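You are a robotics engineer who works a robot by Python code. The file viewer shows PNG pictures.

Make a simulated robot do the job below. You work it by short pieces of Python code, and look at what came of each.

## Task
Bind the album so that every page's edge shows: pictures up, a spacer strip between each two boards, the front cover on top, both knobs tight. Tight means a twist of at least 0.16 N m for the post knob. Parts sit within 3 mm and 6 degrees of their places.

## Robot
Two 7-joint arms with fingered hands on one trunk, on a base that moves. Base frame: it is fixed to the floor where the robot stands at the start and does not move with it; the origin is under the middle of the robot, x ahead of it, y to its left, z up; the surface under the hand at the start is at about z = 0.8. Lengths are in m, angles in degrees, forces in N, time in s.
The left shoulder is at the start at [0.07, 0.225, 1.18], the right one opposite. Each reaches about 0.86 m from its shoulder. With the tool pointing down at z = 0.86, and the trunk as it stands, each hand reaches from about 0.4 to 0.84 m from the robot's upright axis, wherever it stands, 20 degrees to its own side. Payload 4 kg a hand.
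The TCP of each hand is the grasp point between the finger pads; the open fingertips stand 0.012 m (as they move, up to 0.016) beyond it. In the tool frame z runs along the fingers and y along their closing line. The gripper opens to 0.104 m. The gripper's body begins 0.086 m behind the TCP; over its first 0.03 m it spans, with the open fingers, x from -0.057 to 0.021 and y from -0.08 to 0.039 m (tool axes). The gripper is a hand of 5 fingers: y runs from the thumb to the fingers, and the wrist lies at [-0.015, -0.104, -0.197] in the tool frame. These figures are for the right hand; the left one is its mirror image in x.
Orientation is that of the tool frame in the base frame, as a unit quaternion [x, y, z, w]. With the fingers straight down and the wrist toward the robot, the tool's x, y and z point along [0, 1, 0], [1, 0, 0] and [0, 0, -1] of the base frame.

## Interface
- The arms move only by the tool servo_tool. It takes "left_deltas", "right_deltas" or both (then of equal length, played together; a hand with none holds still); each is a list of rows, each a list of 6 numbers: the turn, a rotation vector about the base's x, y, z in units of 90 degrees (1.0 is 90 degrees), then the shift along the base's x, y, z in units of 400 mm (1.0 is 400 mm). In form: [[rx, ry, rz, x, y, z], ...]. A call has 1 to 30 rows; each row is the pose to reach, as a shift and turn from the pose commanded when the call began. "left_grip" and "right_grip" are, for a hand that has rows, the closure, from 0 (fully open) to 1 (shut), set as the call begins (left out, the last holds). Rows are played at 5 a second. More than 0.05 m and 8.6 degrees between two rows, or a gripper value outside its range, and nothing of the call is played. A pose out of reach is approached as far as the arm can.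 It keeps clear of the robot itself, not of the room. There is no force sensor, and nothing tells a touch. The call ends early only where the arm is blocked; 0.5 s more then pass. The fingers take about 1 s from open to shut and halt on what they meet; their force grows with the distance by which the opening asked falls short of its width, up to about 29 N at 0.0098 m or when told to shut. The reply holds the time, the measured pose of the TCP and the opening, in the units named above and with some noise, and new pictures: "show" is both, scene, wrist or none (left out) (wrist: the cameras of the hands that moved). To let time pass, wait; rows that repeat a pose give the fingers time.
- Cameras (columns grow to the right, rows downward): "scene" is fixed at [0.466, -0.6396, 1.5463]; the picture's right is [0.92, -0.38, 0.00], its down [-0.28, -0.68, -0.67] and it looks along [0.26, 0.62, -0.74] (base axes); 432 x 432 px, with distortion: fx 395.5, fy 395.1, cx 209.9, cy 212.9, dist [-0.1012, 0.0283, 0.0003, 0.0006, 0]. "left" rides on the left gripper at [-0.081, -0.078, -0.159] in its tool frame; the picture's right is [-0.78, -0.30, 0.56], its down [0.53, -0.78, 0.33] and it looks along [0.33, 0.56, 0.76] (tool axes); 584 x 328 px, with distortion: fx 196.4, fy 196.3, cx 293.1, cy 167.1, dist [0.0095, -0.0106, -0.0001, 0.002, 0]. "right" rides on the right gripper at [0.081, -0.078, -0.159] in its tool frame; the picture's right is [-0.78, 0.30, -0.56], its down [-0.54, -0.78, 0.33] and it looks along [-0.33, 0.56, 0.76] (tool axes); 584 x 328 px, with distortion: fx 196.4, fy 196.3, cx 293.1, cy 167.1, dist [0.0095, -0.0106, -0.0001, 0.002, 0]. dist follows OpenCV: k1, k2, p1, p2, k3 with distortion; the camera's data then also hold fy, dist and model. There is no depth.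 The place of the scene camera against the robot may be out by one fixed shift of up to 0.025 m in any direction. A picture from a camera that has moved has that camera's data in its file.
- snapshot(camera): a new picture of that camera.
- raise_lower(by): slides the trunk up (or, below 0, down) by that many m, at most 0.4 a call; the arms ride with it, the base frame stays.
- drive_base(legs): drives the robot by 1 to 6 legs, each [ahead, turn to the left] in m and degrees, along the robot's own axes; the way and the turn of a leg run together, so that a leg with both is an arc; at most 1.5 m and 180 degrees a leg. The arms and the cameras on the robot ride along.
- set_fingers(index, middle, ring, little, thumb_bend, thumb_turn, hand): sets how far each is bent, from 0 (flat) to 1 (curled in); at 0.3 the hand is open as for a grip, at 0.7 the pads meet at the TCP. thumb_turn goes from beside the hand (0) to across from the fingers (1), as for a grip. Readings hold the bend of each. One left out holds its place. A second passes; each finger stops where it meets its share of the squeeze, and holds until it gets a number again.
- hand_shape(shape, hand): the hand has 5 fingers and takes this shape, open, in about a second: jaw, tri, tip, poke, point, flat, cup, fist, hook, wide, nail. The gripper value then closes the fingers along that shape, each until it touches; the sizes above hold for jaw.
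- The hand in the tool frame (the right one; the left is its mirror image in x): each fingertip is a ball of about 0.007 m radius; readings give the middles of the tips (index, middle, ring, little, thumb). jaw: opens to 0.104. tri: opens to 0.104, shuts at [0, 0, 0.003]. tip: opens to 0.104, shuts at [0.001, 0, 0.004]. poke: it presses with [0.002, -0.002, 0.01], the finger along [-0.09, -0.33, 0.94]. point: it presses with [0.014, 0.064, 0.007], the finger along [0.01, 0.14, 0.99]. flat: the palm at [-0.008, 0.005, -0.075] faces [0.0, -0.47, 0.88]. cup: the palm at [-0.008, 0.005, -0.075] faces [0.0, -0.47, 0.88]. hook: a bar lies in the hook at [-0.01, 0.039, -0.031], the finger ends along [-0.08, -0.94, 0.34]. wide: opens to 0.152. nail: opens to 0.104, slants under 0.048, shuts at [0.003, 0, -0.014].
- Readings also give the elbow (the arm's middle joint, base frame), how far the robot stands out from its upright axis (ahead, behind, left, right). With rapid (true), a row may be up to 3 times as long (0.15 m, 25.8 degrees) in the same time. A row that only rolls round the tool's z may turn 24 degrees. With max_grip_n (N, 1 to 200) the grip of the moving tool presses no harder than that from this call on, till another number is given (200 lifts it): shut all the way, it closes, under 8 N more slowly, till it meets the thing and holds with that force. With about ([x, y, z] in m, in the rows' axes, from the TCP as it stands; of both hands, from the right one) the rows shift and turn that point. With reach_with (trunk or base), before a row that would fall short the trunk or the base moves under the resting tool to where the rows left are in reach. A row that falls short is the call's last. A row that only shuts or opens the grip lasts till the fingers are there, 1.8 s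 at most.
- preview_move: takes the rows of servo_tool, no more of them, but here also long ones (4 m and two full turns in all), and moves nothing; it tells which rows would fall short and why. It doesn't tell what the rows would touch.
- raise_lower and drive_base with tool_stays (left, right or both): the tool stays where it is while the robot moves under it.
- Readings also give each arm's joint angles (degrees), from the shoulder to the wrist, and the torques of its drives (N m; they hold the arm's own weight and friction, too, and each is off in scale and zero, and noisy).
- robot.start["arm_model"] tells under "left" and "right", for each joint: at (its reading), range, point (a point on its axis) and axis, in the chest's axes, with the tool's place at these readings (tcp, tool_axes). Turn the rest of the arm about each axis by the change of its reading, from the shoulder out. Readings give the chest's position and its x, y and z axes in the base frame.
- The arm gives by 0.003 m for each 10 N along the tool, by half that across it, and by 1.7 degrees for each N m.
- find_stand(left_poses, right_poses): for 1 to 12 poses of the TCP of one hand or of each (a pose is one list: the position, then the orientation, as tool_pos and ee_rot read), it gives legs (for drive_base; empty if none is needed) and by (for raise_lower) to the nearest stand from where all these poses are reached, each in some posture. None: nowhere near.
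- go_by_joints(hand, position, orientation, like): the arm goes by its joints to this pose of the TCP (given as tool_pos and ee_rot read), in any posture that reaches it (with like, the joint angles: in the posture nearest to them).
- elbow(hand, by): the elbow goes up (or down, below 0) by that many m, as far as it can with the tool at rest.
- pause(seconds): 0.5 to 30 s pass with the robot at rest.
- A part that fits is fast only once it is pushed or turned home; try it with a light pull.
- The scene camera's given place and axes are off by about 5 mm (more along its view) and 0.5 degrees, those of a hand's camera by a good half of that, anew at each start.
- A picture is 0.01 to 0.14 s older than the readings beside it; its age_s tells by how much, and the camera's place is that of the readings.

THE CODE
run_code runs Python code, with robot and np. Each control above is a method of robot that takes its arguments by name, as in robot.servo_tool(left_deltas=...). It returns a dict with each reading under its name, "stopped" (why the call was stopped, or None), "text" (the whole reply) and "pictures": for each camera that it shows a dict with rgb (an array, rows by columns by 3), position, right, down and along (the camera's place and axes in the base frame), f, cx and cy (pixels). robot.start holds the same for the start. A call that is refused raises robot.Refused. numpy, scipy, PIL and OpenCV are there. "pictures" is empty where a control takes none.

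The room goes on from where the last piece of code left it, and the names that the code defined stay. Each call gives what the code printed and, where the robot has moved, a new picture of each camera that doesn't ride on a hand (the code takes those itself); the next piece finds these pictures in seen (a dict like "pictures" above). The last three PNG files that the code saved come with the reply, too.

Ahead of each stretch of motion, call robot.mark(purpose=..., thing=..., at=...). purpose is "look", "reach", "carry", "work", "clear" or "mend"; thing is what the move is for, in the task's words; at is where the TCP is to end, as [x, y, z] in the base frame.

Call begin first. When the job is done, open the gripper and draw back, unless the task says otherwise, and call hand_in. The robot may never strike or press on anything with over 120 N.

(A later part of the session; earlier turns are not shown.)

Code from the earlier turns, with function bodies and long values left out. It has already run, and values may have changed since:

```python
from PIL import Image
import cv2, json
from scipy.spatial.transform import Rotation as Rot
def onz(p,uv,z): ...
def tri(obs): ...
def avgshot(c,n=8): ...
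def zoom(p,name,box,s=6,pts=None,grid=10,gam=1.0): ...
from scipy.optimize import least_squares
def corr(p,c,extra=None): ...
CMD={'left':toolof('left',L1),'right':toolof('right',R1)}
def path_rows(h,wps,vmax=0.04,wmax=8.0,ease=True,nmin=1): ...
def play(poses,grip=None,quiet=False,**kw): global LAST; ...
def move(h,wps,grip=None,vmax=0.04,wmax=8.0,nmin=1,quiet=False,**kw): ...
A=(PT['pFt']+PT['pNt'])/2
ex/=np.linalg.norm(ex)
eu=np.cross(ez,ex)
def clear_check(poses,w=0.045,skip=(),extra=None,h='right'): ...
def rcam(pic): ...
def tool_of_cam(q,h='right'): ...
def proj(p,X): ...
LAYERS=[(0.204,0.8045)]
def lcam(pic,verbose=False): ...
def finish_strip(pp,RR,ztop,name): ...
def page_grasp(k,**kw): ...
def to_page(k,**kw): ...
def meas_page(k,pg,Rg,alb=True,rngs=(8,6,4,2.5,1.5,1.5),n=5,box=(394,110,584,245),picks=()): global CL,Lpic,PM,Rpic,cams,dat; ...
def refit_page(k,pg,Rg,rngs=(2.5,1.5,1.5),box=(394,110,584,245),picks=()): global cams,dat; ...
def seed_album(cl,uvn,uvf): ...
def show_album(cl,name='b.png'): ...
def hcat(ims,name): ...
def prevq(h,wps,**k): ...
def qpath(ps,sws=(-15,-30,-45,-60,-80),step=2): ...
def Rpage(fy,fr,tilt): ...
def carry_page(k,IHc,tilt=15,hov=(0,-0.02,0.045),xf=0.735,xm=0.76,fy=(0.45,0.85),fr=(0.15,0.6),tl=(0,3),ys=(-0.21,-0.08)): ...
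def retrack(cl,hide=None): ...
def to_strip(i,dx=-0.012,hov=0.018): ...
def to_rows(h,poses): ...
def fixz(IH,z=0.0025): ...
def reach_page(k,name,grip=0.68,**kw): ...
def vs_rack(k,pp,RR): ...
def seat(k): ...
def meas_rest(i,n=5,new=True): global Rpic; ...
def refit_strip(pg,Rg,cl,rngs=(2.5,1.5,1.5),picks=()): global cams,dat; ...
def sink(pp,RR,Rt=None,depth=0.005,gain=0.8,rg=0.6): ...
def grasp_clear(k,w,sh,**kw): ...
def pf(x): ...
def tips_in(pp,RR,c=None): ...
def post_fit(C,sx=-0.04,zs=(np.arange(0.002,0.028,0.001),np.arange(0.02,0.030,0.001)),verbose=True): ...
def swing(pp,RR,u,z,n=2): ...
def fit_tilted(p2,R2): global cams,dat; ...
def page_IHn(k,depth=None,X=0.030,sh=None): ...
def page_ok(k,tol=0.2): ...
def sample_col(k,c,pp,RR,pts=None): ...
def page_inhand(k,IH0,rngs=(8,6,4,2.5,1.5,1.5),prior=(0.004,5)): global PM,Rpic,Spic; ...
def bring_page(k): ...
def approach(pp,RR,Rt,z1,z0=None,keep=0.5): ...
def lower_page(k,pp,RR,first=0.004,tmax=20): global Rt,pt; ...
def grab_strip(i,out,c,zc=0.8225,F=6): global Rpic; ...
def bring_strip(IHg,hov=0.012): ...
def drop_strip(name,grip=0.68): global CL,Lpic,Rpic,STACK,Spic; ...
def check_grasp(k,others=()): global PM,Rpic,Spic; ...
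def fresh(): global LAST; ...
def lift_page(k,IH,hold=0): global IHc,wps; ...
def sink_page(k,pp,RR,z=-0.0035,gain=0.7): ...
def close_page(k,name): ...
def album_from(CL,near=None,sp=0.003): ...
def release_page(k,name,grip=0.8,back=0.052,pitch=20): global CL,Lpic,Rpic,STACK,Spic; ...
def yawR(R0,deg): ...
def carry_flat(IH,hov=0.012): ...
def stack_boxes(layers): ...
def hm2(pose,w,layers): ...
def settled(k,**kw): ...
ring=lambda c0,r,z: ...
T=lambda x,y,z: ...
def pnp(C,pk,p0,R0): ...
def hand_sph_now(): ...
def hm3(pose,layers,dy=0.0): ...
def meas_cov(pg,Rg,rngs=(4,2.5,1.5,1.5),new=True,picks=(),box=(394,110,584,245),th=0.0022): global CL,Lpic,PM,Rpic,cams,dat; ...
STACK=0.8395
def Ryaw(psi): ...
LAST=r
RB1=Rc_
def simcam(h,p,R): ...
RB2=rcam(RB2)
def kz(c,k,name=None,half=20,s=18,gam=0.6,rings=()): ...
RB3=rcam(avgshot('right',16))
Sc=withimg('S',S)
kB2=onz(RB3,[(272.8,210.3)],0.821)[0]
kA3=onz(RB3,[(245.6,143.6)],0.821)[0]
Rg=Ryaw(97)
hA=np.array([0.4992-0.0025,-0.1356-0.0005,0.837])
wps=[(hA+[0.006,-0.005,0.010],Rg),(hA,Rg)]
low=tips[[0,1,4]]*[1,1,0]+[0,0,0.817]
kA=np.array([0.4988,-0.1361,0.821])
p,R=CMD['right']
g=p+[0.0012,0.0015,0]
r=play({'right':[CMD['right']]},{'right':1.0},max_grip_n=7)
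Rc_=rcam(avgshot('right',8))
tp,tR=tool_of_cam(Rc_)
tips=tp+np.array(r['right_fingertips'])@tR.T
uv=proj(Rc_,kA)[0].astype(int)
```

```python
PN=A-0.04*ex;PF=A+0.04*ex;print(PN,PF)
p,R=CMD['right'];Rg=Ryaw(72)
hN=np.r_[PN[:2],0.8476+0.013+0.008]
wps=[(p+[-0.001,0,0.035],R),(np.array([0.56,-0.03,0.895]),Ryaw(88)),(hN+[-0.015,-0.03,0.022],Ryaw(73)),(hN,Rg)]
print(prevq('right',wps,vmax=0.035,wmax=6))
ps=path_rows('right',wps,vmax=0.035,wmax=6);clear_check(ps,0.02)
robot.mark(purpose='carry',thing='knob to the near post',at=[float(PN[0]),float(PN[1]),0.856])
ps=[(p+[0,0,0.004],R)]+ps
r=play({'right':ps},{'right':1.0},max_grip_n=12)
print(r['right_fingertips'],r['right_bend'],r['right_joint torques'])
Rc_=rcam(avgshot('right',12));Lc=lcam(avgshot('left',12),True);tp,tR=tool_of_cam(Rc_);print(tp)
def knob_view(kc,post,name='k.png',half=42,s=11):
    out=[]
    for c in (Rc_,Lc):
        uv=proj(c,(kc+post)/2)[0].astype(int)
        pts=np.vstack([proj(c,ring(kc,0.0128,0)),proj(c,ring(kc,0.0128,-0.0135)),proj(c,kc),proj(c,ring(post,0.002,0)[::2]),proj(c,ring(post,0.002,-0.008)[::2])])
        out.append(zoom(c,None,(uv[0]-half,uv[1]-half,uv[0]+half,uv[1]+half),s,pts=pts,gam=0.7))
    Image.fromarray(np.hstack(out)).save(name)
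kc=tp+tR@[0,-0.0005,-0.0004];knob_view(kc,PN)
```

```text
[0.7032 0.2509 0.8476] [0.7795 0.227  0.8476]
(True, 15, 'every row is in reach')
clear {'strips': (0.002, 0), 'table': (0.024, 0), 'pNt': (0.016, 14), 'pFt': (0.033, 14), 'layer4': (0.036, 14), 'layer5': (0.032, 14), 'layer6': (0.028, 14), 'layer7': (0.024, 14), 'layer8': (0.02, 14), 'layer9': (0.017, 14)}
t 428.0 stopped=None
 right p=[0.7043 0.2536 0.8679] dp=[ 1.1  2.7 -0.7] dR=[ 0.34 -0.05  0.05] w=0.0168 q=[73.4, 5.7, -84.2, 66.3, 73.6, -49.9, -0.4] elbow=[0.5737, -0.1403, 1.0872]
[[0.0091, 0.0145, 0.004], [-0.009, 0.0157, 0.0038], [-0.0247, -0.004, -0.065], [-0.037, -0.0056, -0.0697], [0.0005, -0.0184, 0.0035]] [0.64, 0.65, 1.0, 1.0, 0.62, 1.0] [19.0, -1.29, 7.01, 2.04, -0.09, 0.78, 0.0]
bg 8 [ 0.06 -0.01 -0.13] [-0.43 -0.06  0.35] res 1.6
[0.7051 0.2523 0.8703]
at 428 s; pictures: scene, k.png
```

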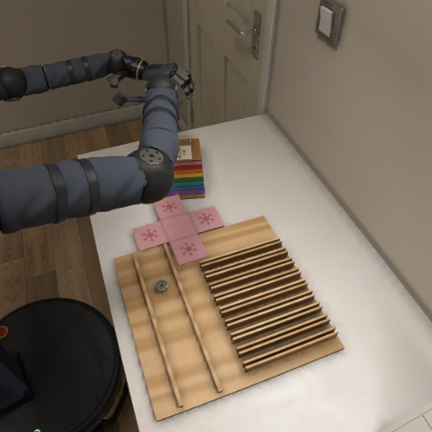

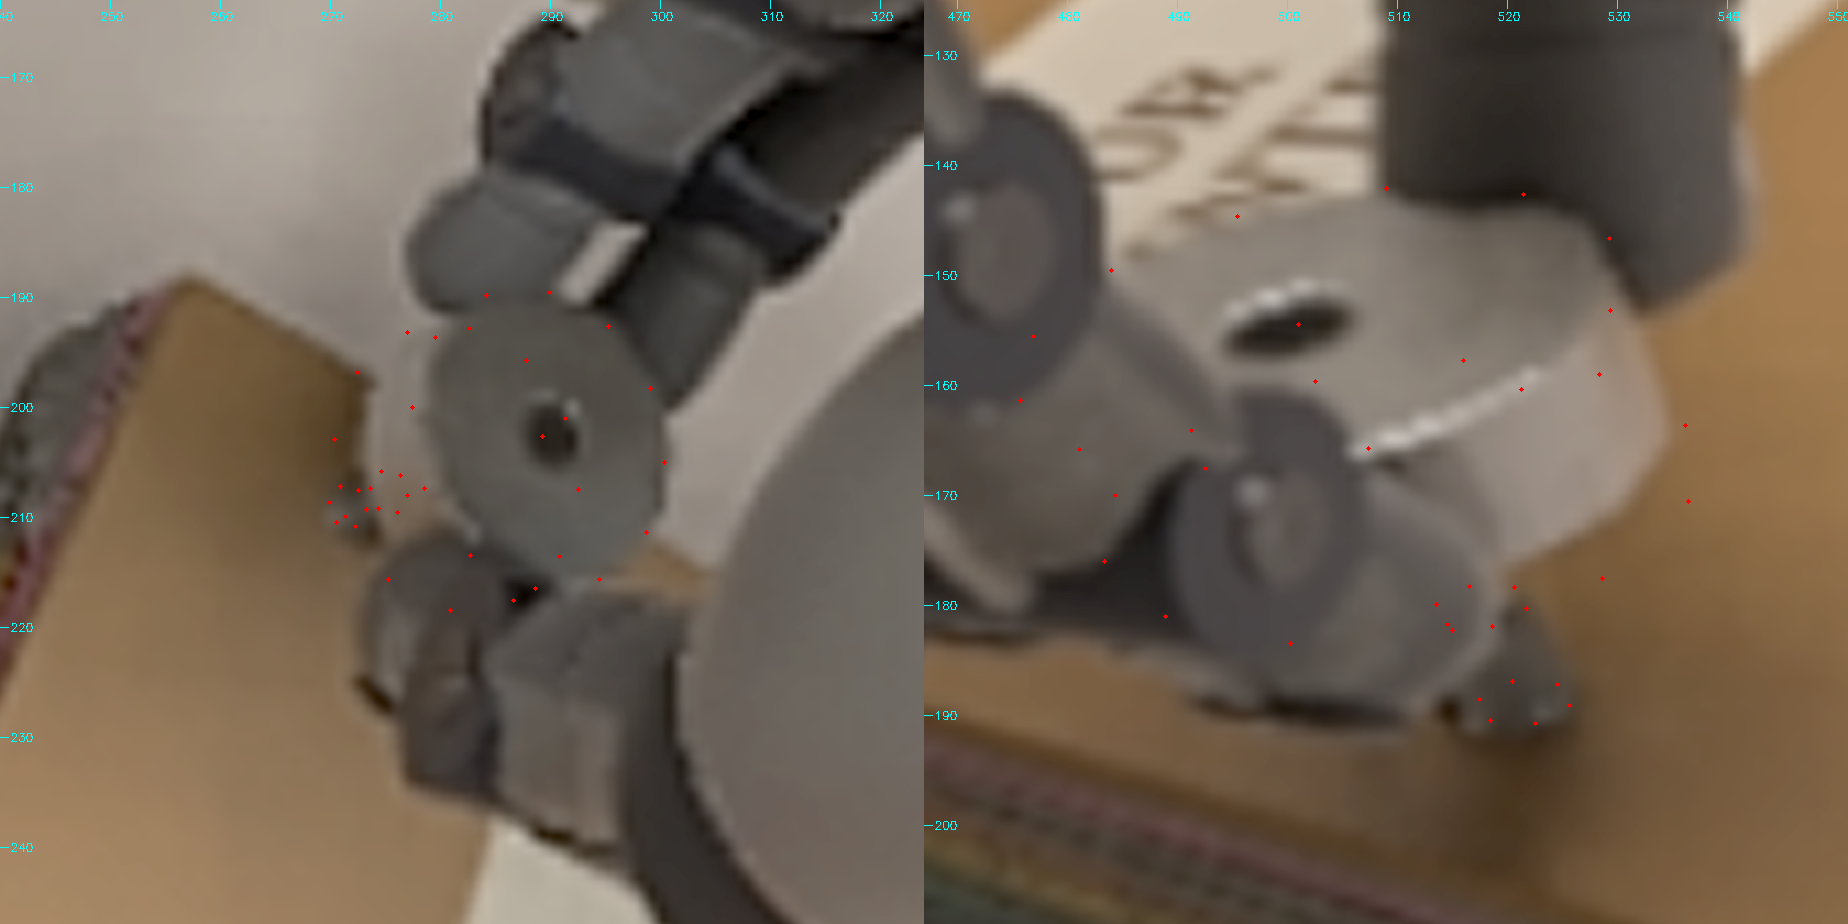

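```python
X,res=tri([(Rc_,(290.1,202.5)),(Lc,(499.8,154.3))]);print(X,res,(X-PN)*1000)
a=zoom(Rc_,None,(262,182,308,228),20,gam=0.7,grid=5)
b=zoom(Lc,None,(480,138,540,198),920/60,gam=0.7,grid=5)
Image.fromarray(np.hstack([a,b[:a.shape[0]]])).save('k.png')
pts=np.vstack([proj(Rc_,ring(P_,0.002,z)[::2]) for P_ in (PN,PF) for z in (0,-0.008)]+[proj(Rc_,np.r_[(A+ex*sx*0.065+eu*0.013)[:2],STACK]) for sx in (-1,1)])
zoom(Rc_,'r.png',(180,120,400,328),5,pts=pts,gam=0.7,grid=20);
```

```text
[0.7055 0.252  0.871 ] [array([-0.11, -0.  ]), array([-0.21, -0.06])] [ 2.3447  1.1477 23.4088]
at 428 s; pictures: k.png, r.png
```

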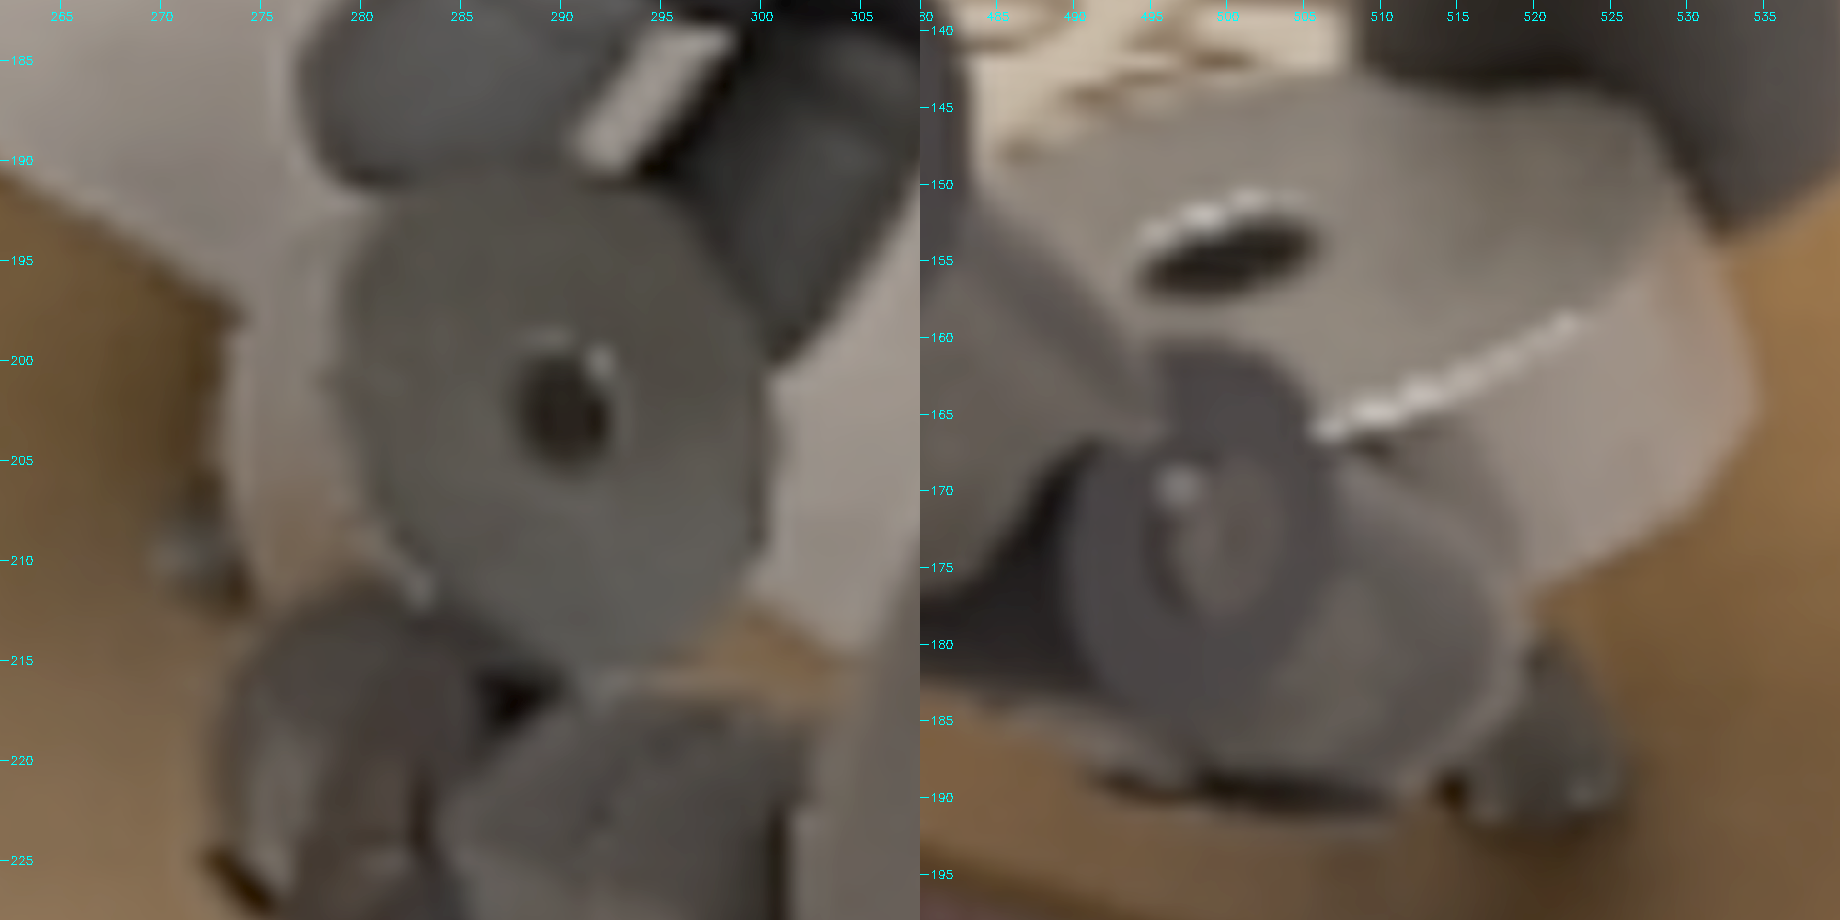

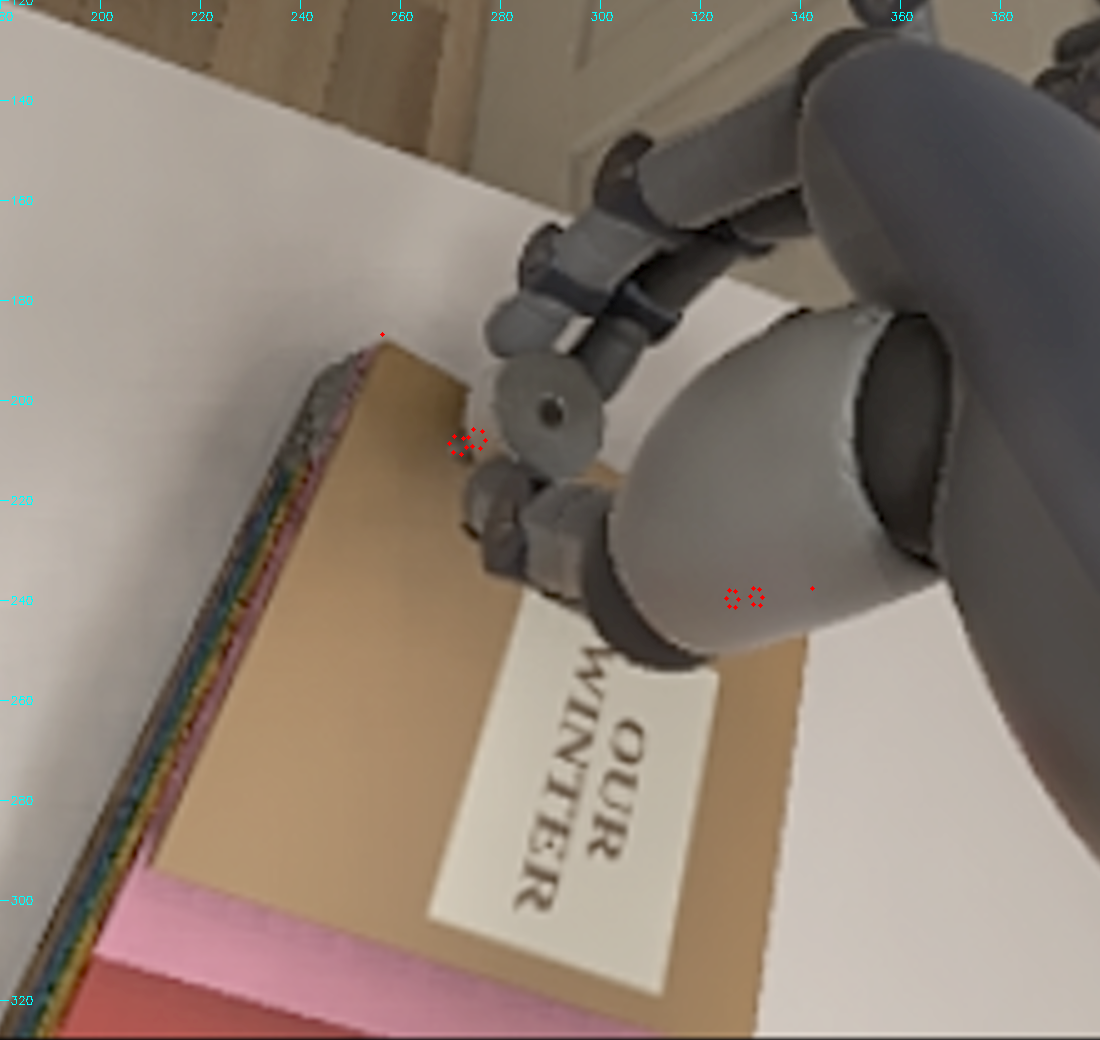

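```python
CL=LAYERS[-1][0];print(LAYERS[-1],STACK)
cov=lambda sx,e:np.r_[(A+ex*sx*0.065+eu*(0.013-e*CL))[:2],STACK]
def fixcam(c,picks,sig=(0.003,0.0012)):
    f=lambda x:np.concatenate([(proj(corr(c,x),X_)[0]-uv)/0.3 for X_,uv in picks]+[x[:3]/sig[0],x[3:]/sig[1]])
    s=least_squares(f,np.zeros(6),x_scale=0.001);print('cam',np.degrees(s.x[:3]).round(2),(s.x[3:]*1000).round(2),(s.fun[:-6]*0.3).round(1));return corr(c,s.x)
Rf=fixcam(Rc_,[(cov(-1,0),(257.0,187.8)),(cov(-1,1),(209.6,293.0)),(PN-[0,0,0.008],(272.2,209.5))])
th=np.linspace(0,2*np.pi,361)
def circ(c0,Rk,r_,z): return c0+np.c_[r_*np.cos(th),r_*np.sin(th),z+0*th]@Rk.T
def fitknob(obs,cen,c0,r0=0.0128,h0=0.012,sr=0.001,sh=0.003,R0=np.eye(3),st=5):
    def f(x):
        Rk=Rot.from_rotvec([x[3],x[4],0]).as_matrix()@R0;c=c0+x[:3];o=[]
        for cam,kind,P_ in obs:
            uv=proj(cam,circ(c,Rk,r0+x[5],0 if kind=='t' else -(h0+x[6])));d=uv[1:]-uv[:-1]
            for q in P_:
                i=np.argmin(((uv[:-1]-q)**2).sum(1));t=d[i]/np.linalg.norm(d[i]);e=np.array(q)-uv[i];o.append((e[0]*t[1]-e[1]*t[0])/0.4)
        for cam,q in cen: o+=list((proj(cam,c)[0]-q)/0.25)
        return np.r_[o,x[3:5]/np.radians(st),x[5]/sr,x[6]/sh]
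    s=least_squares(f,np.zeros(7),x_scale=0.001,loss='soft_l1');x=s.x;sd=np.sqrt(np.diag(np.linalg.inv(s.jac.T@s.jac)))
    Rk=Rot.from_rotvec([x[3],x[4],0]).as_matrix()@R0
    print('top',(c0+x[:3]).round(4),'tilt',np.degrees(x[3:5]).round(1),'r %.2f h %.2f'%((r0+x[5])*1e3,(h0+x[6])*1e3),'sd',(sd[:3]*1e3).round(2),np.degrees(sd[3:5]).round(1),'res',np.abs(s.fun).max().round(1))
    return c0+x[:3],Rk,r0+x[5],h0+x[6]
obs=[(Lc,'t',[(486,149.2),(492,146.3),(500,143.5),(507,142.6),(507,166.5),(512,164.6),(517,162.3),(522,159.3),(528.7,150)]),(Lc,'b',[(520,176),(525,174),(530,171.4),(533,167.5),(534.6,164)]),
 (Rf,'t',[(278.6,198),(279.2,204),(281.3,209.6),(300.8,204),(300.3,209),(297,214),(296.6,194),(286,190.2)]),(Rf,'b',[(273.2,202),(273.3,206),(274.2,210)])]
kc,Rk,kr,kh=fitknob(obs,[(Rf,(290.1,202.5)),(Lc,(499.8,154.3))],X)
kb=kc-Rk[:,2]*kh;print('bottom centre - post tip (mm)',((kb-PN)*1e3).round(2))
```

```text
(0.096, 0.8395) 0.8395
cam [ 0.02 -0.05 -0.21] [-0.95 -0.8   0.26] [ 0.1 -0.1 -0.3 -0.2  0.2  0.3]
top [0.7049 0.2526 0.8709] tilt [-2.  1.] r 12.38 h 10.21 sd [0.21 0.16 0.2 ] [0.9 1.1] res 3.2
bottom centre - post tip (mm) [ 1.52  1.38 13.09]
at 428 s; pictures: none, as the robot has not moved
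```

```python
print(tri([(RB1,(216.7,121.4)),(RB2,(243.3,96.7)),(Sc,(113.3,258.0))]))
p,R=CMD['right'];D=Rot.from_rotvec(np.radians([1.4,-0.6,0])).as_matrix()
tgt=PN+[0,0,0.0045]
pt=tgt+D@(p-kb);Rt=D@R;print((pt-p)*1e3)
KIN=tR.T@(kc-tp);print('in hand',KIN*1e3)
r=move('right',[(pt,Rt)],vmax=0.003,nmin=3)
print(r['right_fingertips'],r['right_joint torques'])
Rc_=rcam(avgshot('right',12));Lc=lcam(avgshot('left',12),True);tp,tR=tool_of_cam(Rc_);print(tp)
def knob_view(kc,post,name='k.png',half=36,s=13,cams_=None,Rk=np.eye(3)):
    out=[]
    for c in (cams_ or (Rc_,Lc)):
        uv=proj(c,(kc+post)/2)[0].astype(int)
        pts=np.vstack([proj(c,circ(kc,Rk,0.0125,0)[::30]),proj(c,circ(kc,Rk,0.0125,-0.010)[::30]),proj(c,kc),proj(c,ring(post,0.002,-0.008)[::2])])
        out.append(zoom(c,None,(uv[0]-half,uv[1]-half,uv[0]+half,uv[1]+half),s,pts=pts,gam=0.7,grid=5))
    Image.fromarray(np.hstack(out)).save(name)
knob_view(tgt+[0,0,0.0102],PN)
pts=proj(Rc_,[cov(-1,0),cov(-1,1)])
Image.fromarray(np.hstack([zoom(Rc_,None,(int(u)-10,int(v)-10,int(u)+10,int(v)+10),25,pts=pts,gam=0.7,grid=2) for u,v in pts])).save('c.png');print(pts)
```

```text
(array([ 0.4791, -0.0683,  0.8053]), [array([-0.23,  0.11]), array([0.28, 0.07]), array([-0.06, -0.02])])
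[-1.6039 -1.5683 -8.644 ]
in hand [ 0.2978  0.1678 -0.6171]
t 429.1 stopped=None
 right p=[0.7022 0.2497 0.8601] dp=[0.6 0.4 0.1] dR=[-0.1   0.04  0.17] w=0.0168 q=[72.1, 7.0, -84.4, 68.1, 71.9, -47.9, 0.5] elbow=[0.5709, -0.1504, 1.0816]
[[0.0091, 0.0145, 0.004], [-0.009, 0.0157, 0.0038], [-0.0247, -0.004, -0.065], [-0.037, -0.0056, -0.0697], [0.0005, -0.0184, 0.0035]] [18.59, -1.1, 6.99, 1.96, -0.09, 0.62, -0.01]
bg 7 [ 0.05  0.02 -0.13] [-0.28 -0.01  0.32] res 1.6
[0.7023 0.2494 0.86  ]
[[263.2051 182.5399]
 [216.2891 289.4333]]
at 429 s; pictures: scene, k.png, c.png
```

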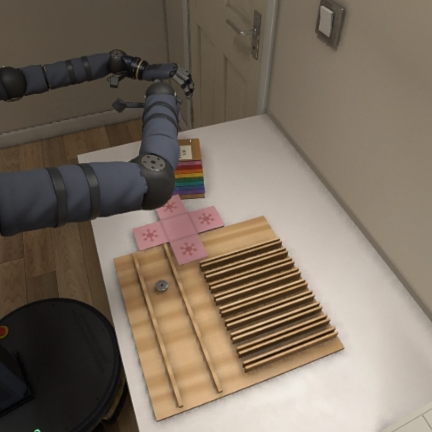

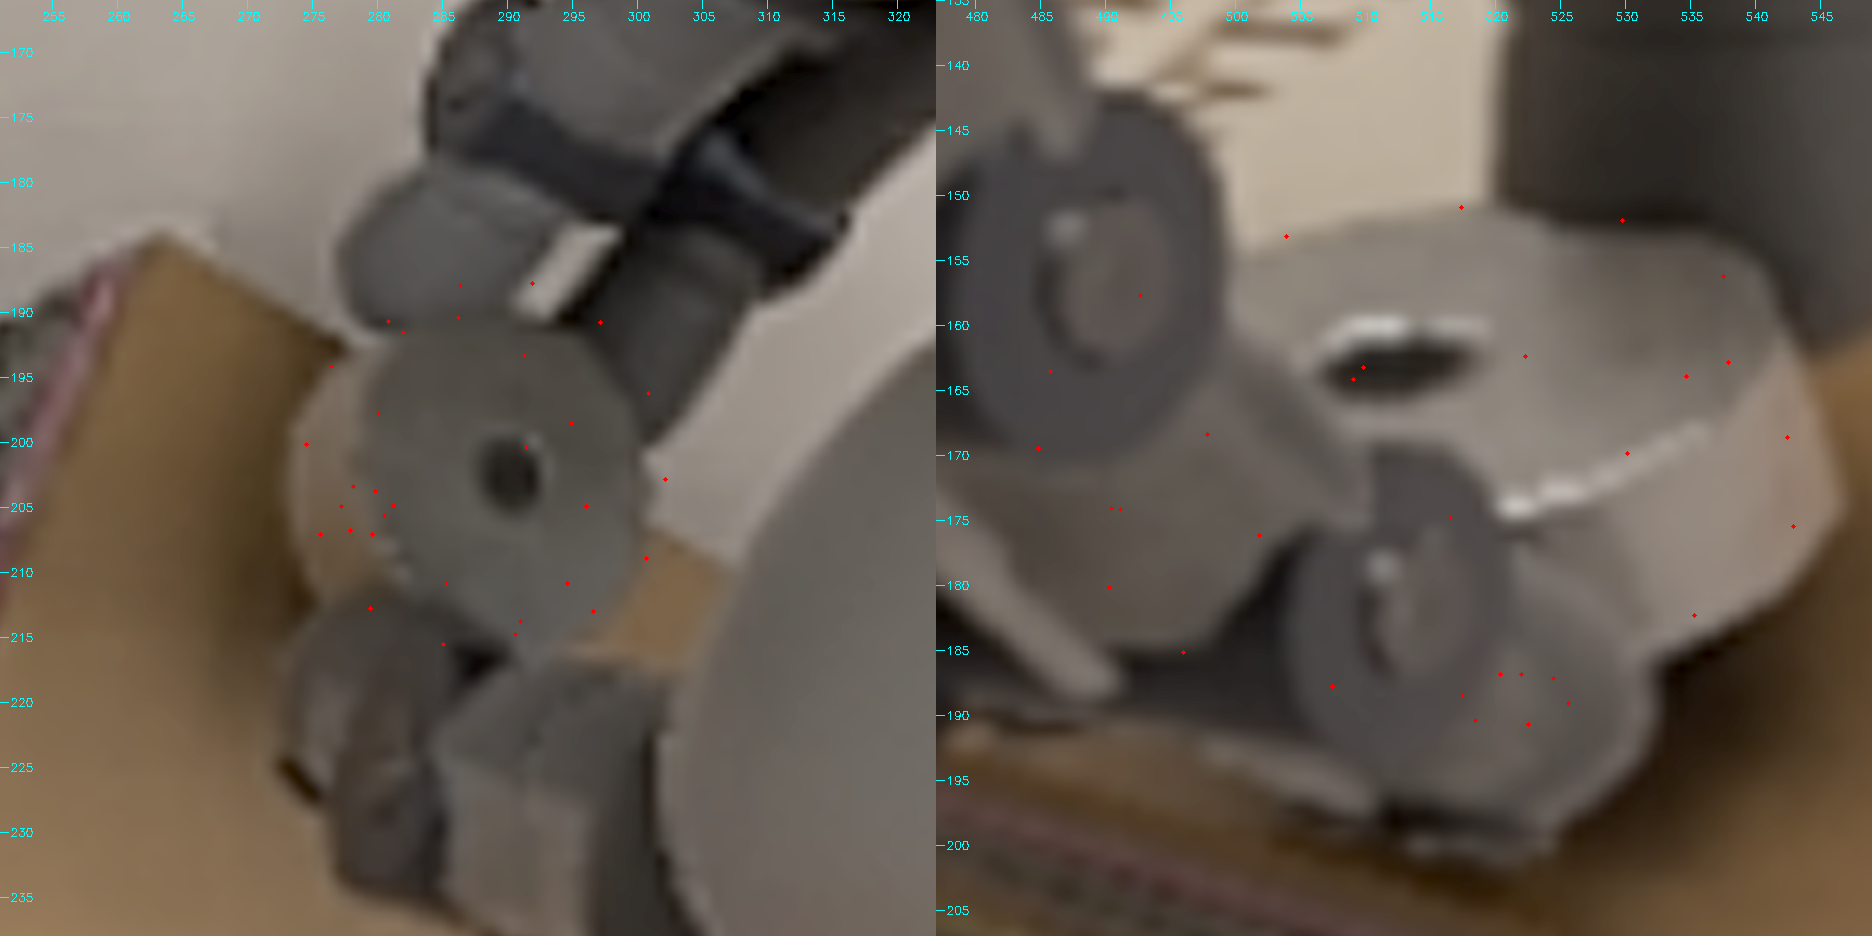

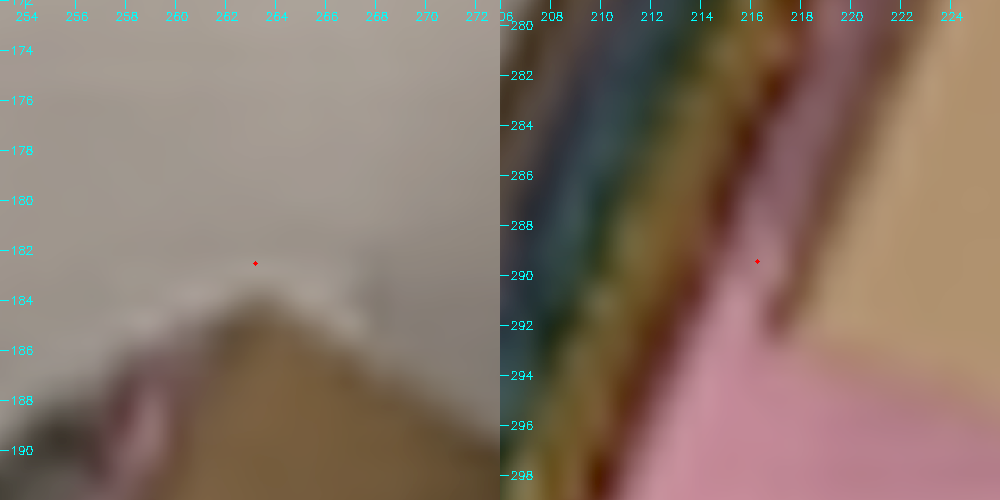

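```python
def shiftcam(c,du,dv): q=dict(c);q['cx']=c['cx']+du;q['cy']=c['cy']+dv;return q
for sh in ((0,0),(0.3,0.7)):
    X,res=tri([(shiftcam(Rc_,*sh),(290.1,202.4)),(Lc,(512.4,163.0))]);print(sh,X,res,((X-PN)*1000).round(2))
Rf=shiftcam(Rc_,0.3,0.7)
obs=[(Lc,'t',[(501,154.5),(508,152.3),(515,151.0),(521,174.4),(525,173.3),(530,171.2),(535,168.5),(541.3,159)]),(Lc,'b',[(533,185.5),(537,183.6),(542,180.8),(545,176.8),(546.5,173)]),
 (Rf,'t',[(278.6,198),(279.2,204),(281.3,209.6),(300.8,204),(300.3,209),(297,214),(296.6,194),(286,190.2)]),(Rf,'b',[(273.0,202),(273.3,206),(274.2,210),(274.5,196)])]
kc,Rk,kr,kh=fitknob(obs,[(Rf,(290.1,202.4)),(Lc,(512.4,163.0))],X)
kb=kc-Rk[:,2]*kh;print('bottom centre - post tip (mm)',((kb-PN)*1e3).round(2))
print('by hand',((tp+tR@KIN-PN)*1e3).round(2))
knob_view(kc,PN,cams_=(Rf,Lc),Rk=Rk)
```

```text
(0, 0) [0.7027 0.2491 0.861 ] [array([0.1 , 0.01]), array([0.18, 0.06])] [-0.45 -1.74 13.34]
(0.3, 0.7) [0.7023 0.2496 0.8613] [array([0.27, 0.02]), array([0.51, 0.16])] [-0.84 -1.23 13.68]
top [0.7024 0.2495 0.8613] tilt [-1.3 -0.5] r 12.31 h 10.86 sd [0.17 0.16 0.17] [0.9 0.9] res 2.7
bottom centre - post tip (mm) [-0.65 -1.57  2.86]
by hand [-1.16 -1.21 13.  ]
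at 429 s; pictures: k.png
```

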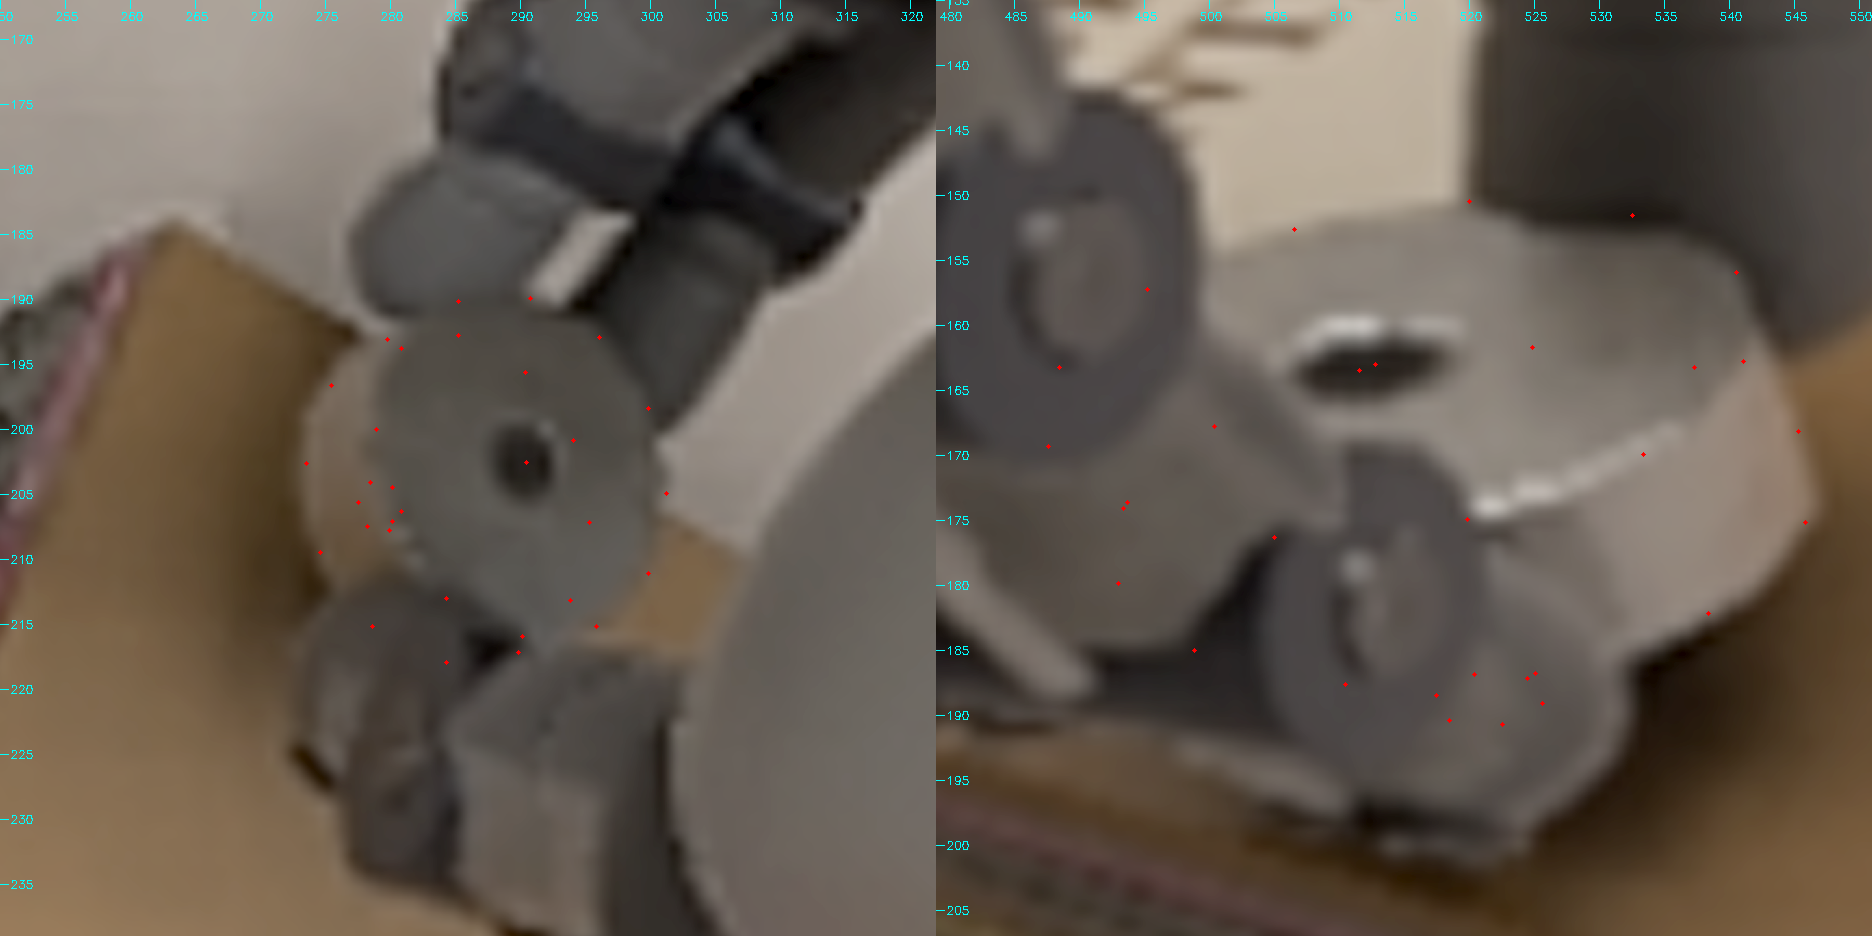

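```python
def darkc(c,uv,rad=(10,5)):
    u,v=int(round(uv[0])),int(round(uv[1]));a,b=rad
    G=c['rgb'][v-b:v+b+1,u-a:u+a+1].astype(float).mean(2);G=cv2.resize(G,None,fx=6,fy=6,interpolation=cv2.INTER_CUBIC)
    lo=np.percentile(G,3);md=np.percentile(G,60);m=(G<(lo+md)/2).astype(np.uint8)
    n,lab,st,cen=cv2.connectedComponentsWithStats(m)
    c0=np.array([(a+.5)*6,(b+.5)*6]);i=1+np.argmax([st[k,4]/(1+(np.linalg.norm(cen[k]-c0)/18)**4) for k in range(1,n)])
    return (cen[i]+.5)/6-.5+[u-a,v-b]
print(darkc(Lc,(512,163)),darkc(Rc_,(290,202),(6,6)))
LOFF=np.array([512.4,163.0])-darkc(Lc,(512,163));ROFF=np.array([290.1,202.4])-darkc(Rc_,(290,202),(6,6))
def meas_knob(post,view=True):
    global Rc_,Lc,tp,tR,Rf
    Rc_=rcam(avgshot('right',12));Lc=lcam(avgshot('left',10));tp,tR=tool_of_cam(Rc_);Rf=shiftcam(Rc_,0.2,0.5)
    k0=tp+tR@KIN
    ul=darkc(Lc,proj(Lc,k0)[0])+LOFF;ur=darkc(Rc_,proj(Rc_,k0)[0],(6,6))+ROFF
    X,res=tri([(Rf,ur),(Lc,ul)]);print('top-post',((X-post)*1e3).round(2),'by hand',((k0-post)*1e3).round(2),'px',ur.round(1),ul.round(1),res,'tq',LAST['right_joint torques'])
    if view: knob_view(X,post,cams_=(Rf,Lc))
    return X
p,R=CMD['right']
r=move('right',[(p+[0.0007,0.0012,-0.001],R)],vmax=0.001,nmin=2)
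X=meas_knob(PN)
```

```text
[512.3276 163.4946] [290.1898 202.5792]
t 430.0 stopped=None
 right p=[0.7016 0.2519 0.8593] dp=[-0.7  1.4  0.3] dR=[-0.1   0.04  0.28] w=0.0168 q=[72.0, 6.7, -84.5, 67.7, 71.8, -47.9, 0.4] elbow=[0.5719, -0.1441, 1.0819]
top-post [-1.69  1.07 13.45] by hand [-1.82  1.33 12.71] px [290.1 202.4] [513.2 165.8] [array([0.07, 0.01]), array([0.13, 0.04])] tq [18.93, -2.11, 7.06, 1.7, -0.03, 0.78, 0.04]
at 430 s; pictures: scene, k.png
```

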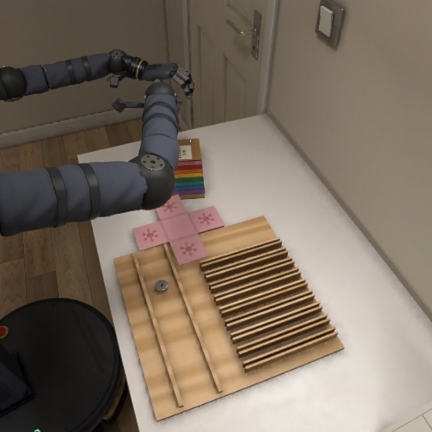

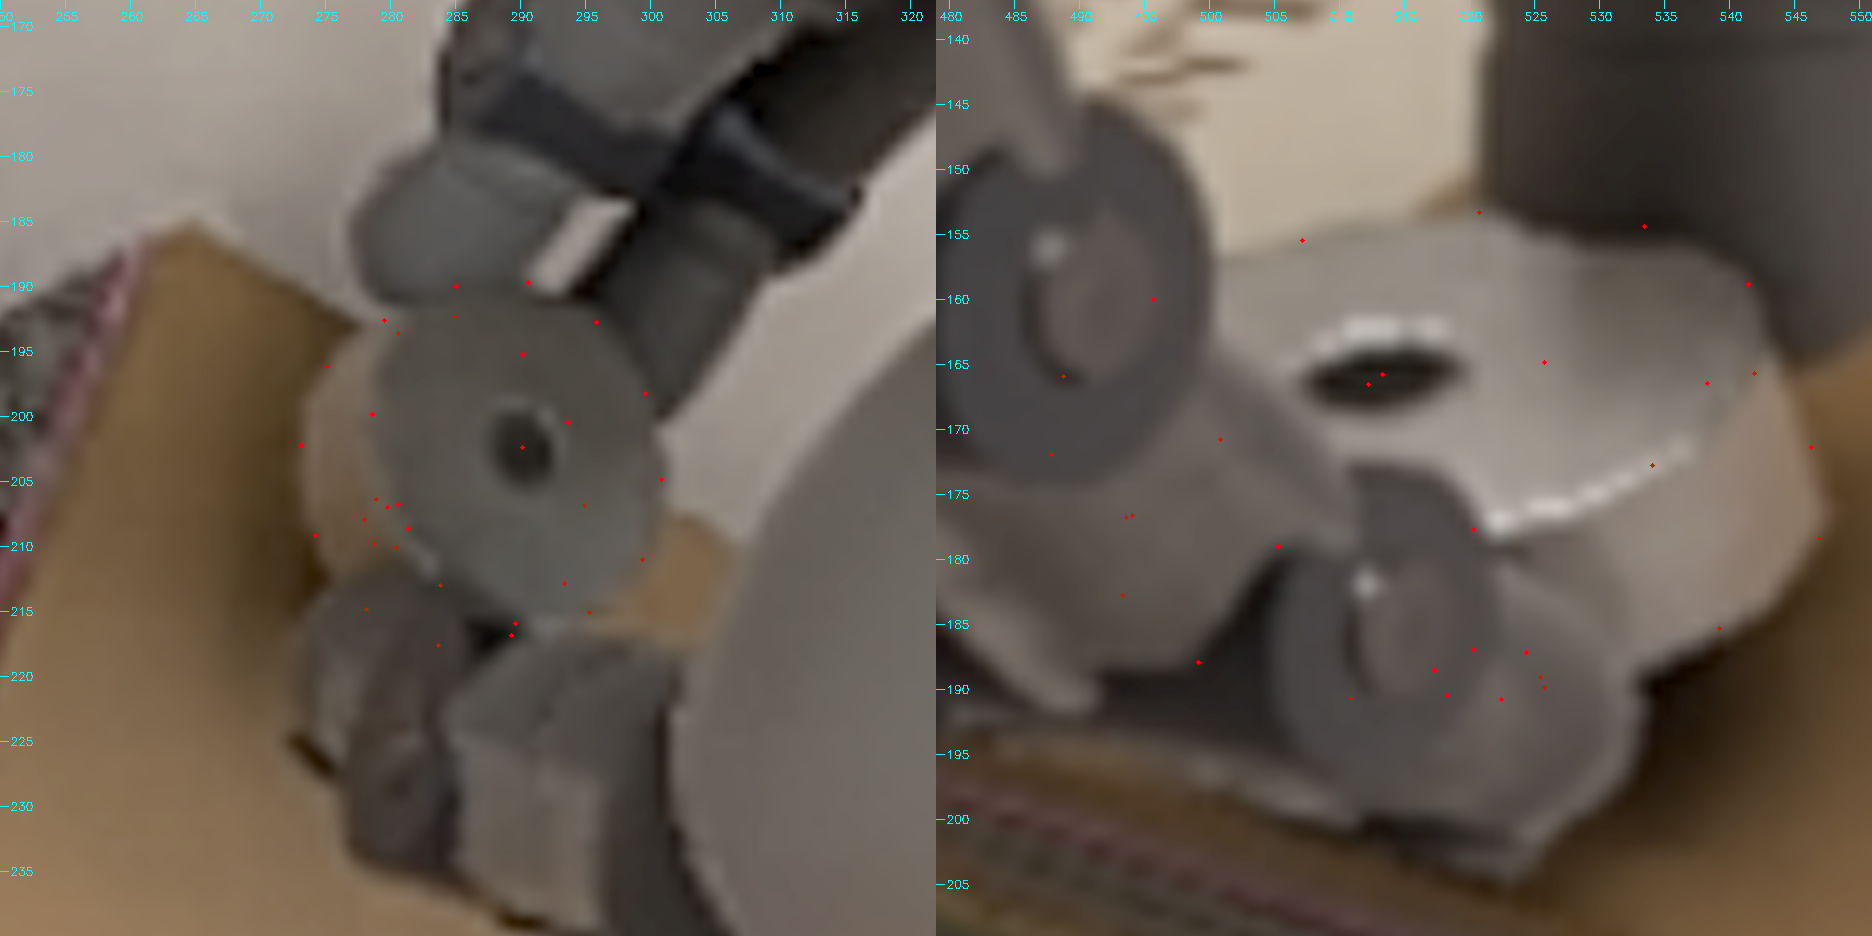

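```python
p,R=CMD['right']
r=move('right',[(p+[0.0003,-0.0002,-0.0018],R)],vmax=0.001,nmin=2)
X=meas_knob(PN)
```

```text
t 431.1 stopped=None
 right p=[0.7032 0.2501 0.8573] dp=[ 0.6 -0.2  0.1] dR=[-0.08  0.16  0.28] w=0.0171 q=[71.8, 6.7, -84.4, 67.5, 71.9, -47.7, 0.0] elbow=[0.5717, -0.1442, 1.0794]
top-post [-0.88  0.12 10.66] by hand [-1.14  0.4   9.95] px [289.9 202.4] [513.3 167.9] [array([0.35, 0.03]), array([0.65, 0.22])] tq [19.95, -0.86, 7.53, 1.82, -0.17, 0.82, -0.01]
at 431 s; pictures: scene, k.png
```

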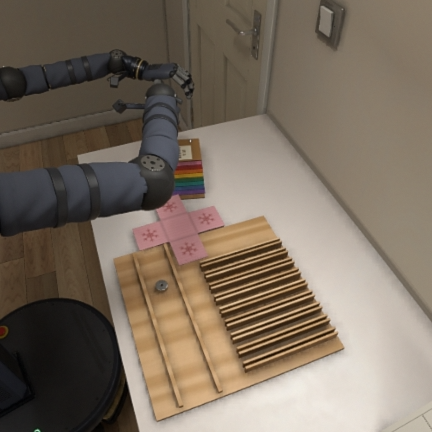

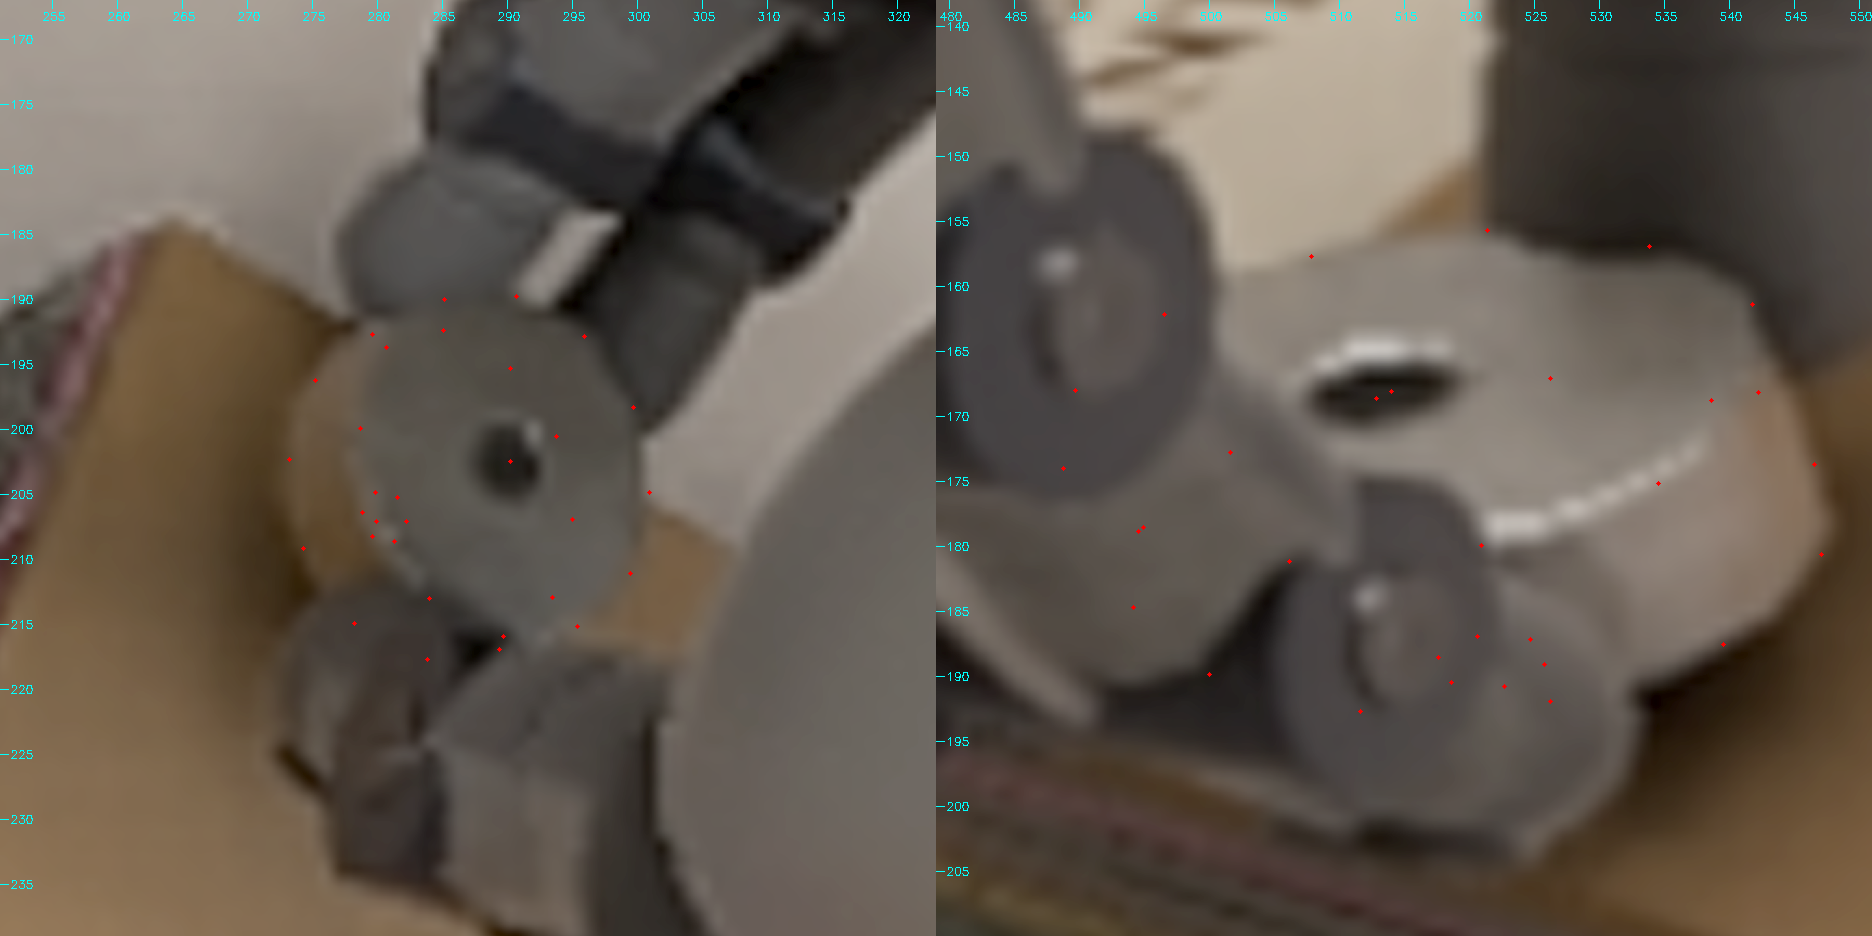

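```python
p,R=CMD['right']
r=move('right',[(p+[0.0005,0.0,-0.002],R)],vmax=0.001,nmin=2)
print(r['right_fingertips'])
X=meas_knob(PN)
```

```text
t 432.3 stopped=None
 right p=[0.7028 0.251  0.8555] dp=[-0.3  0.7  0.3] dR=[0.03 0.14 0.17] w=0.0173 q=[71.7, 6.6, -84.4, 67.2, 71.9, -47.5, -0.2] elbow=[0.57, -0.1468, 1.0764]
[[0.0091, 0.0145, 0.004], [-0.0098, 0.014, 0.0031], [-0.0247, -0.004, -0.065], [-0.037, -0.0056, -0.0697], [0.0005, -0.0184, 0.0035]]
top-post [ 0.88 -0.64  9.39] by hand [-0.43 -0.45  8.78] px [290.6 202.6] [510.2 168.4] [array([0.49, 0.04]), array([0.92, 0.31])] tq [17.43, -0.74, 5.82, 1.99, -0.09, 0.43, 0.04]
at 432 s; pictures: scene, k.png
```

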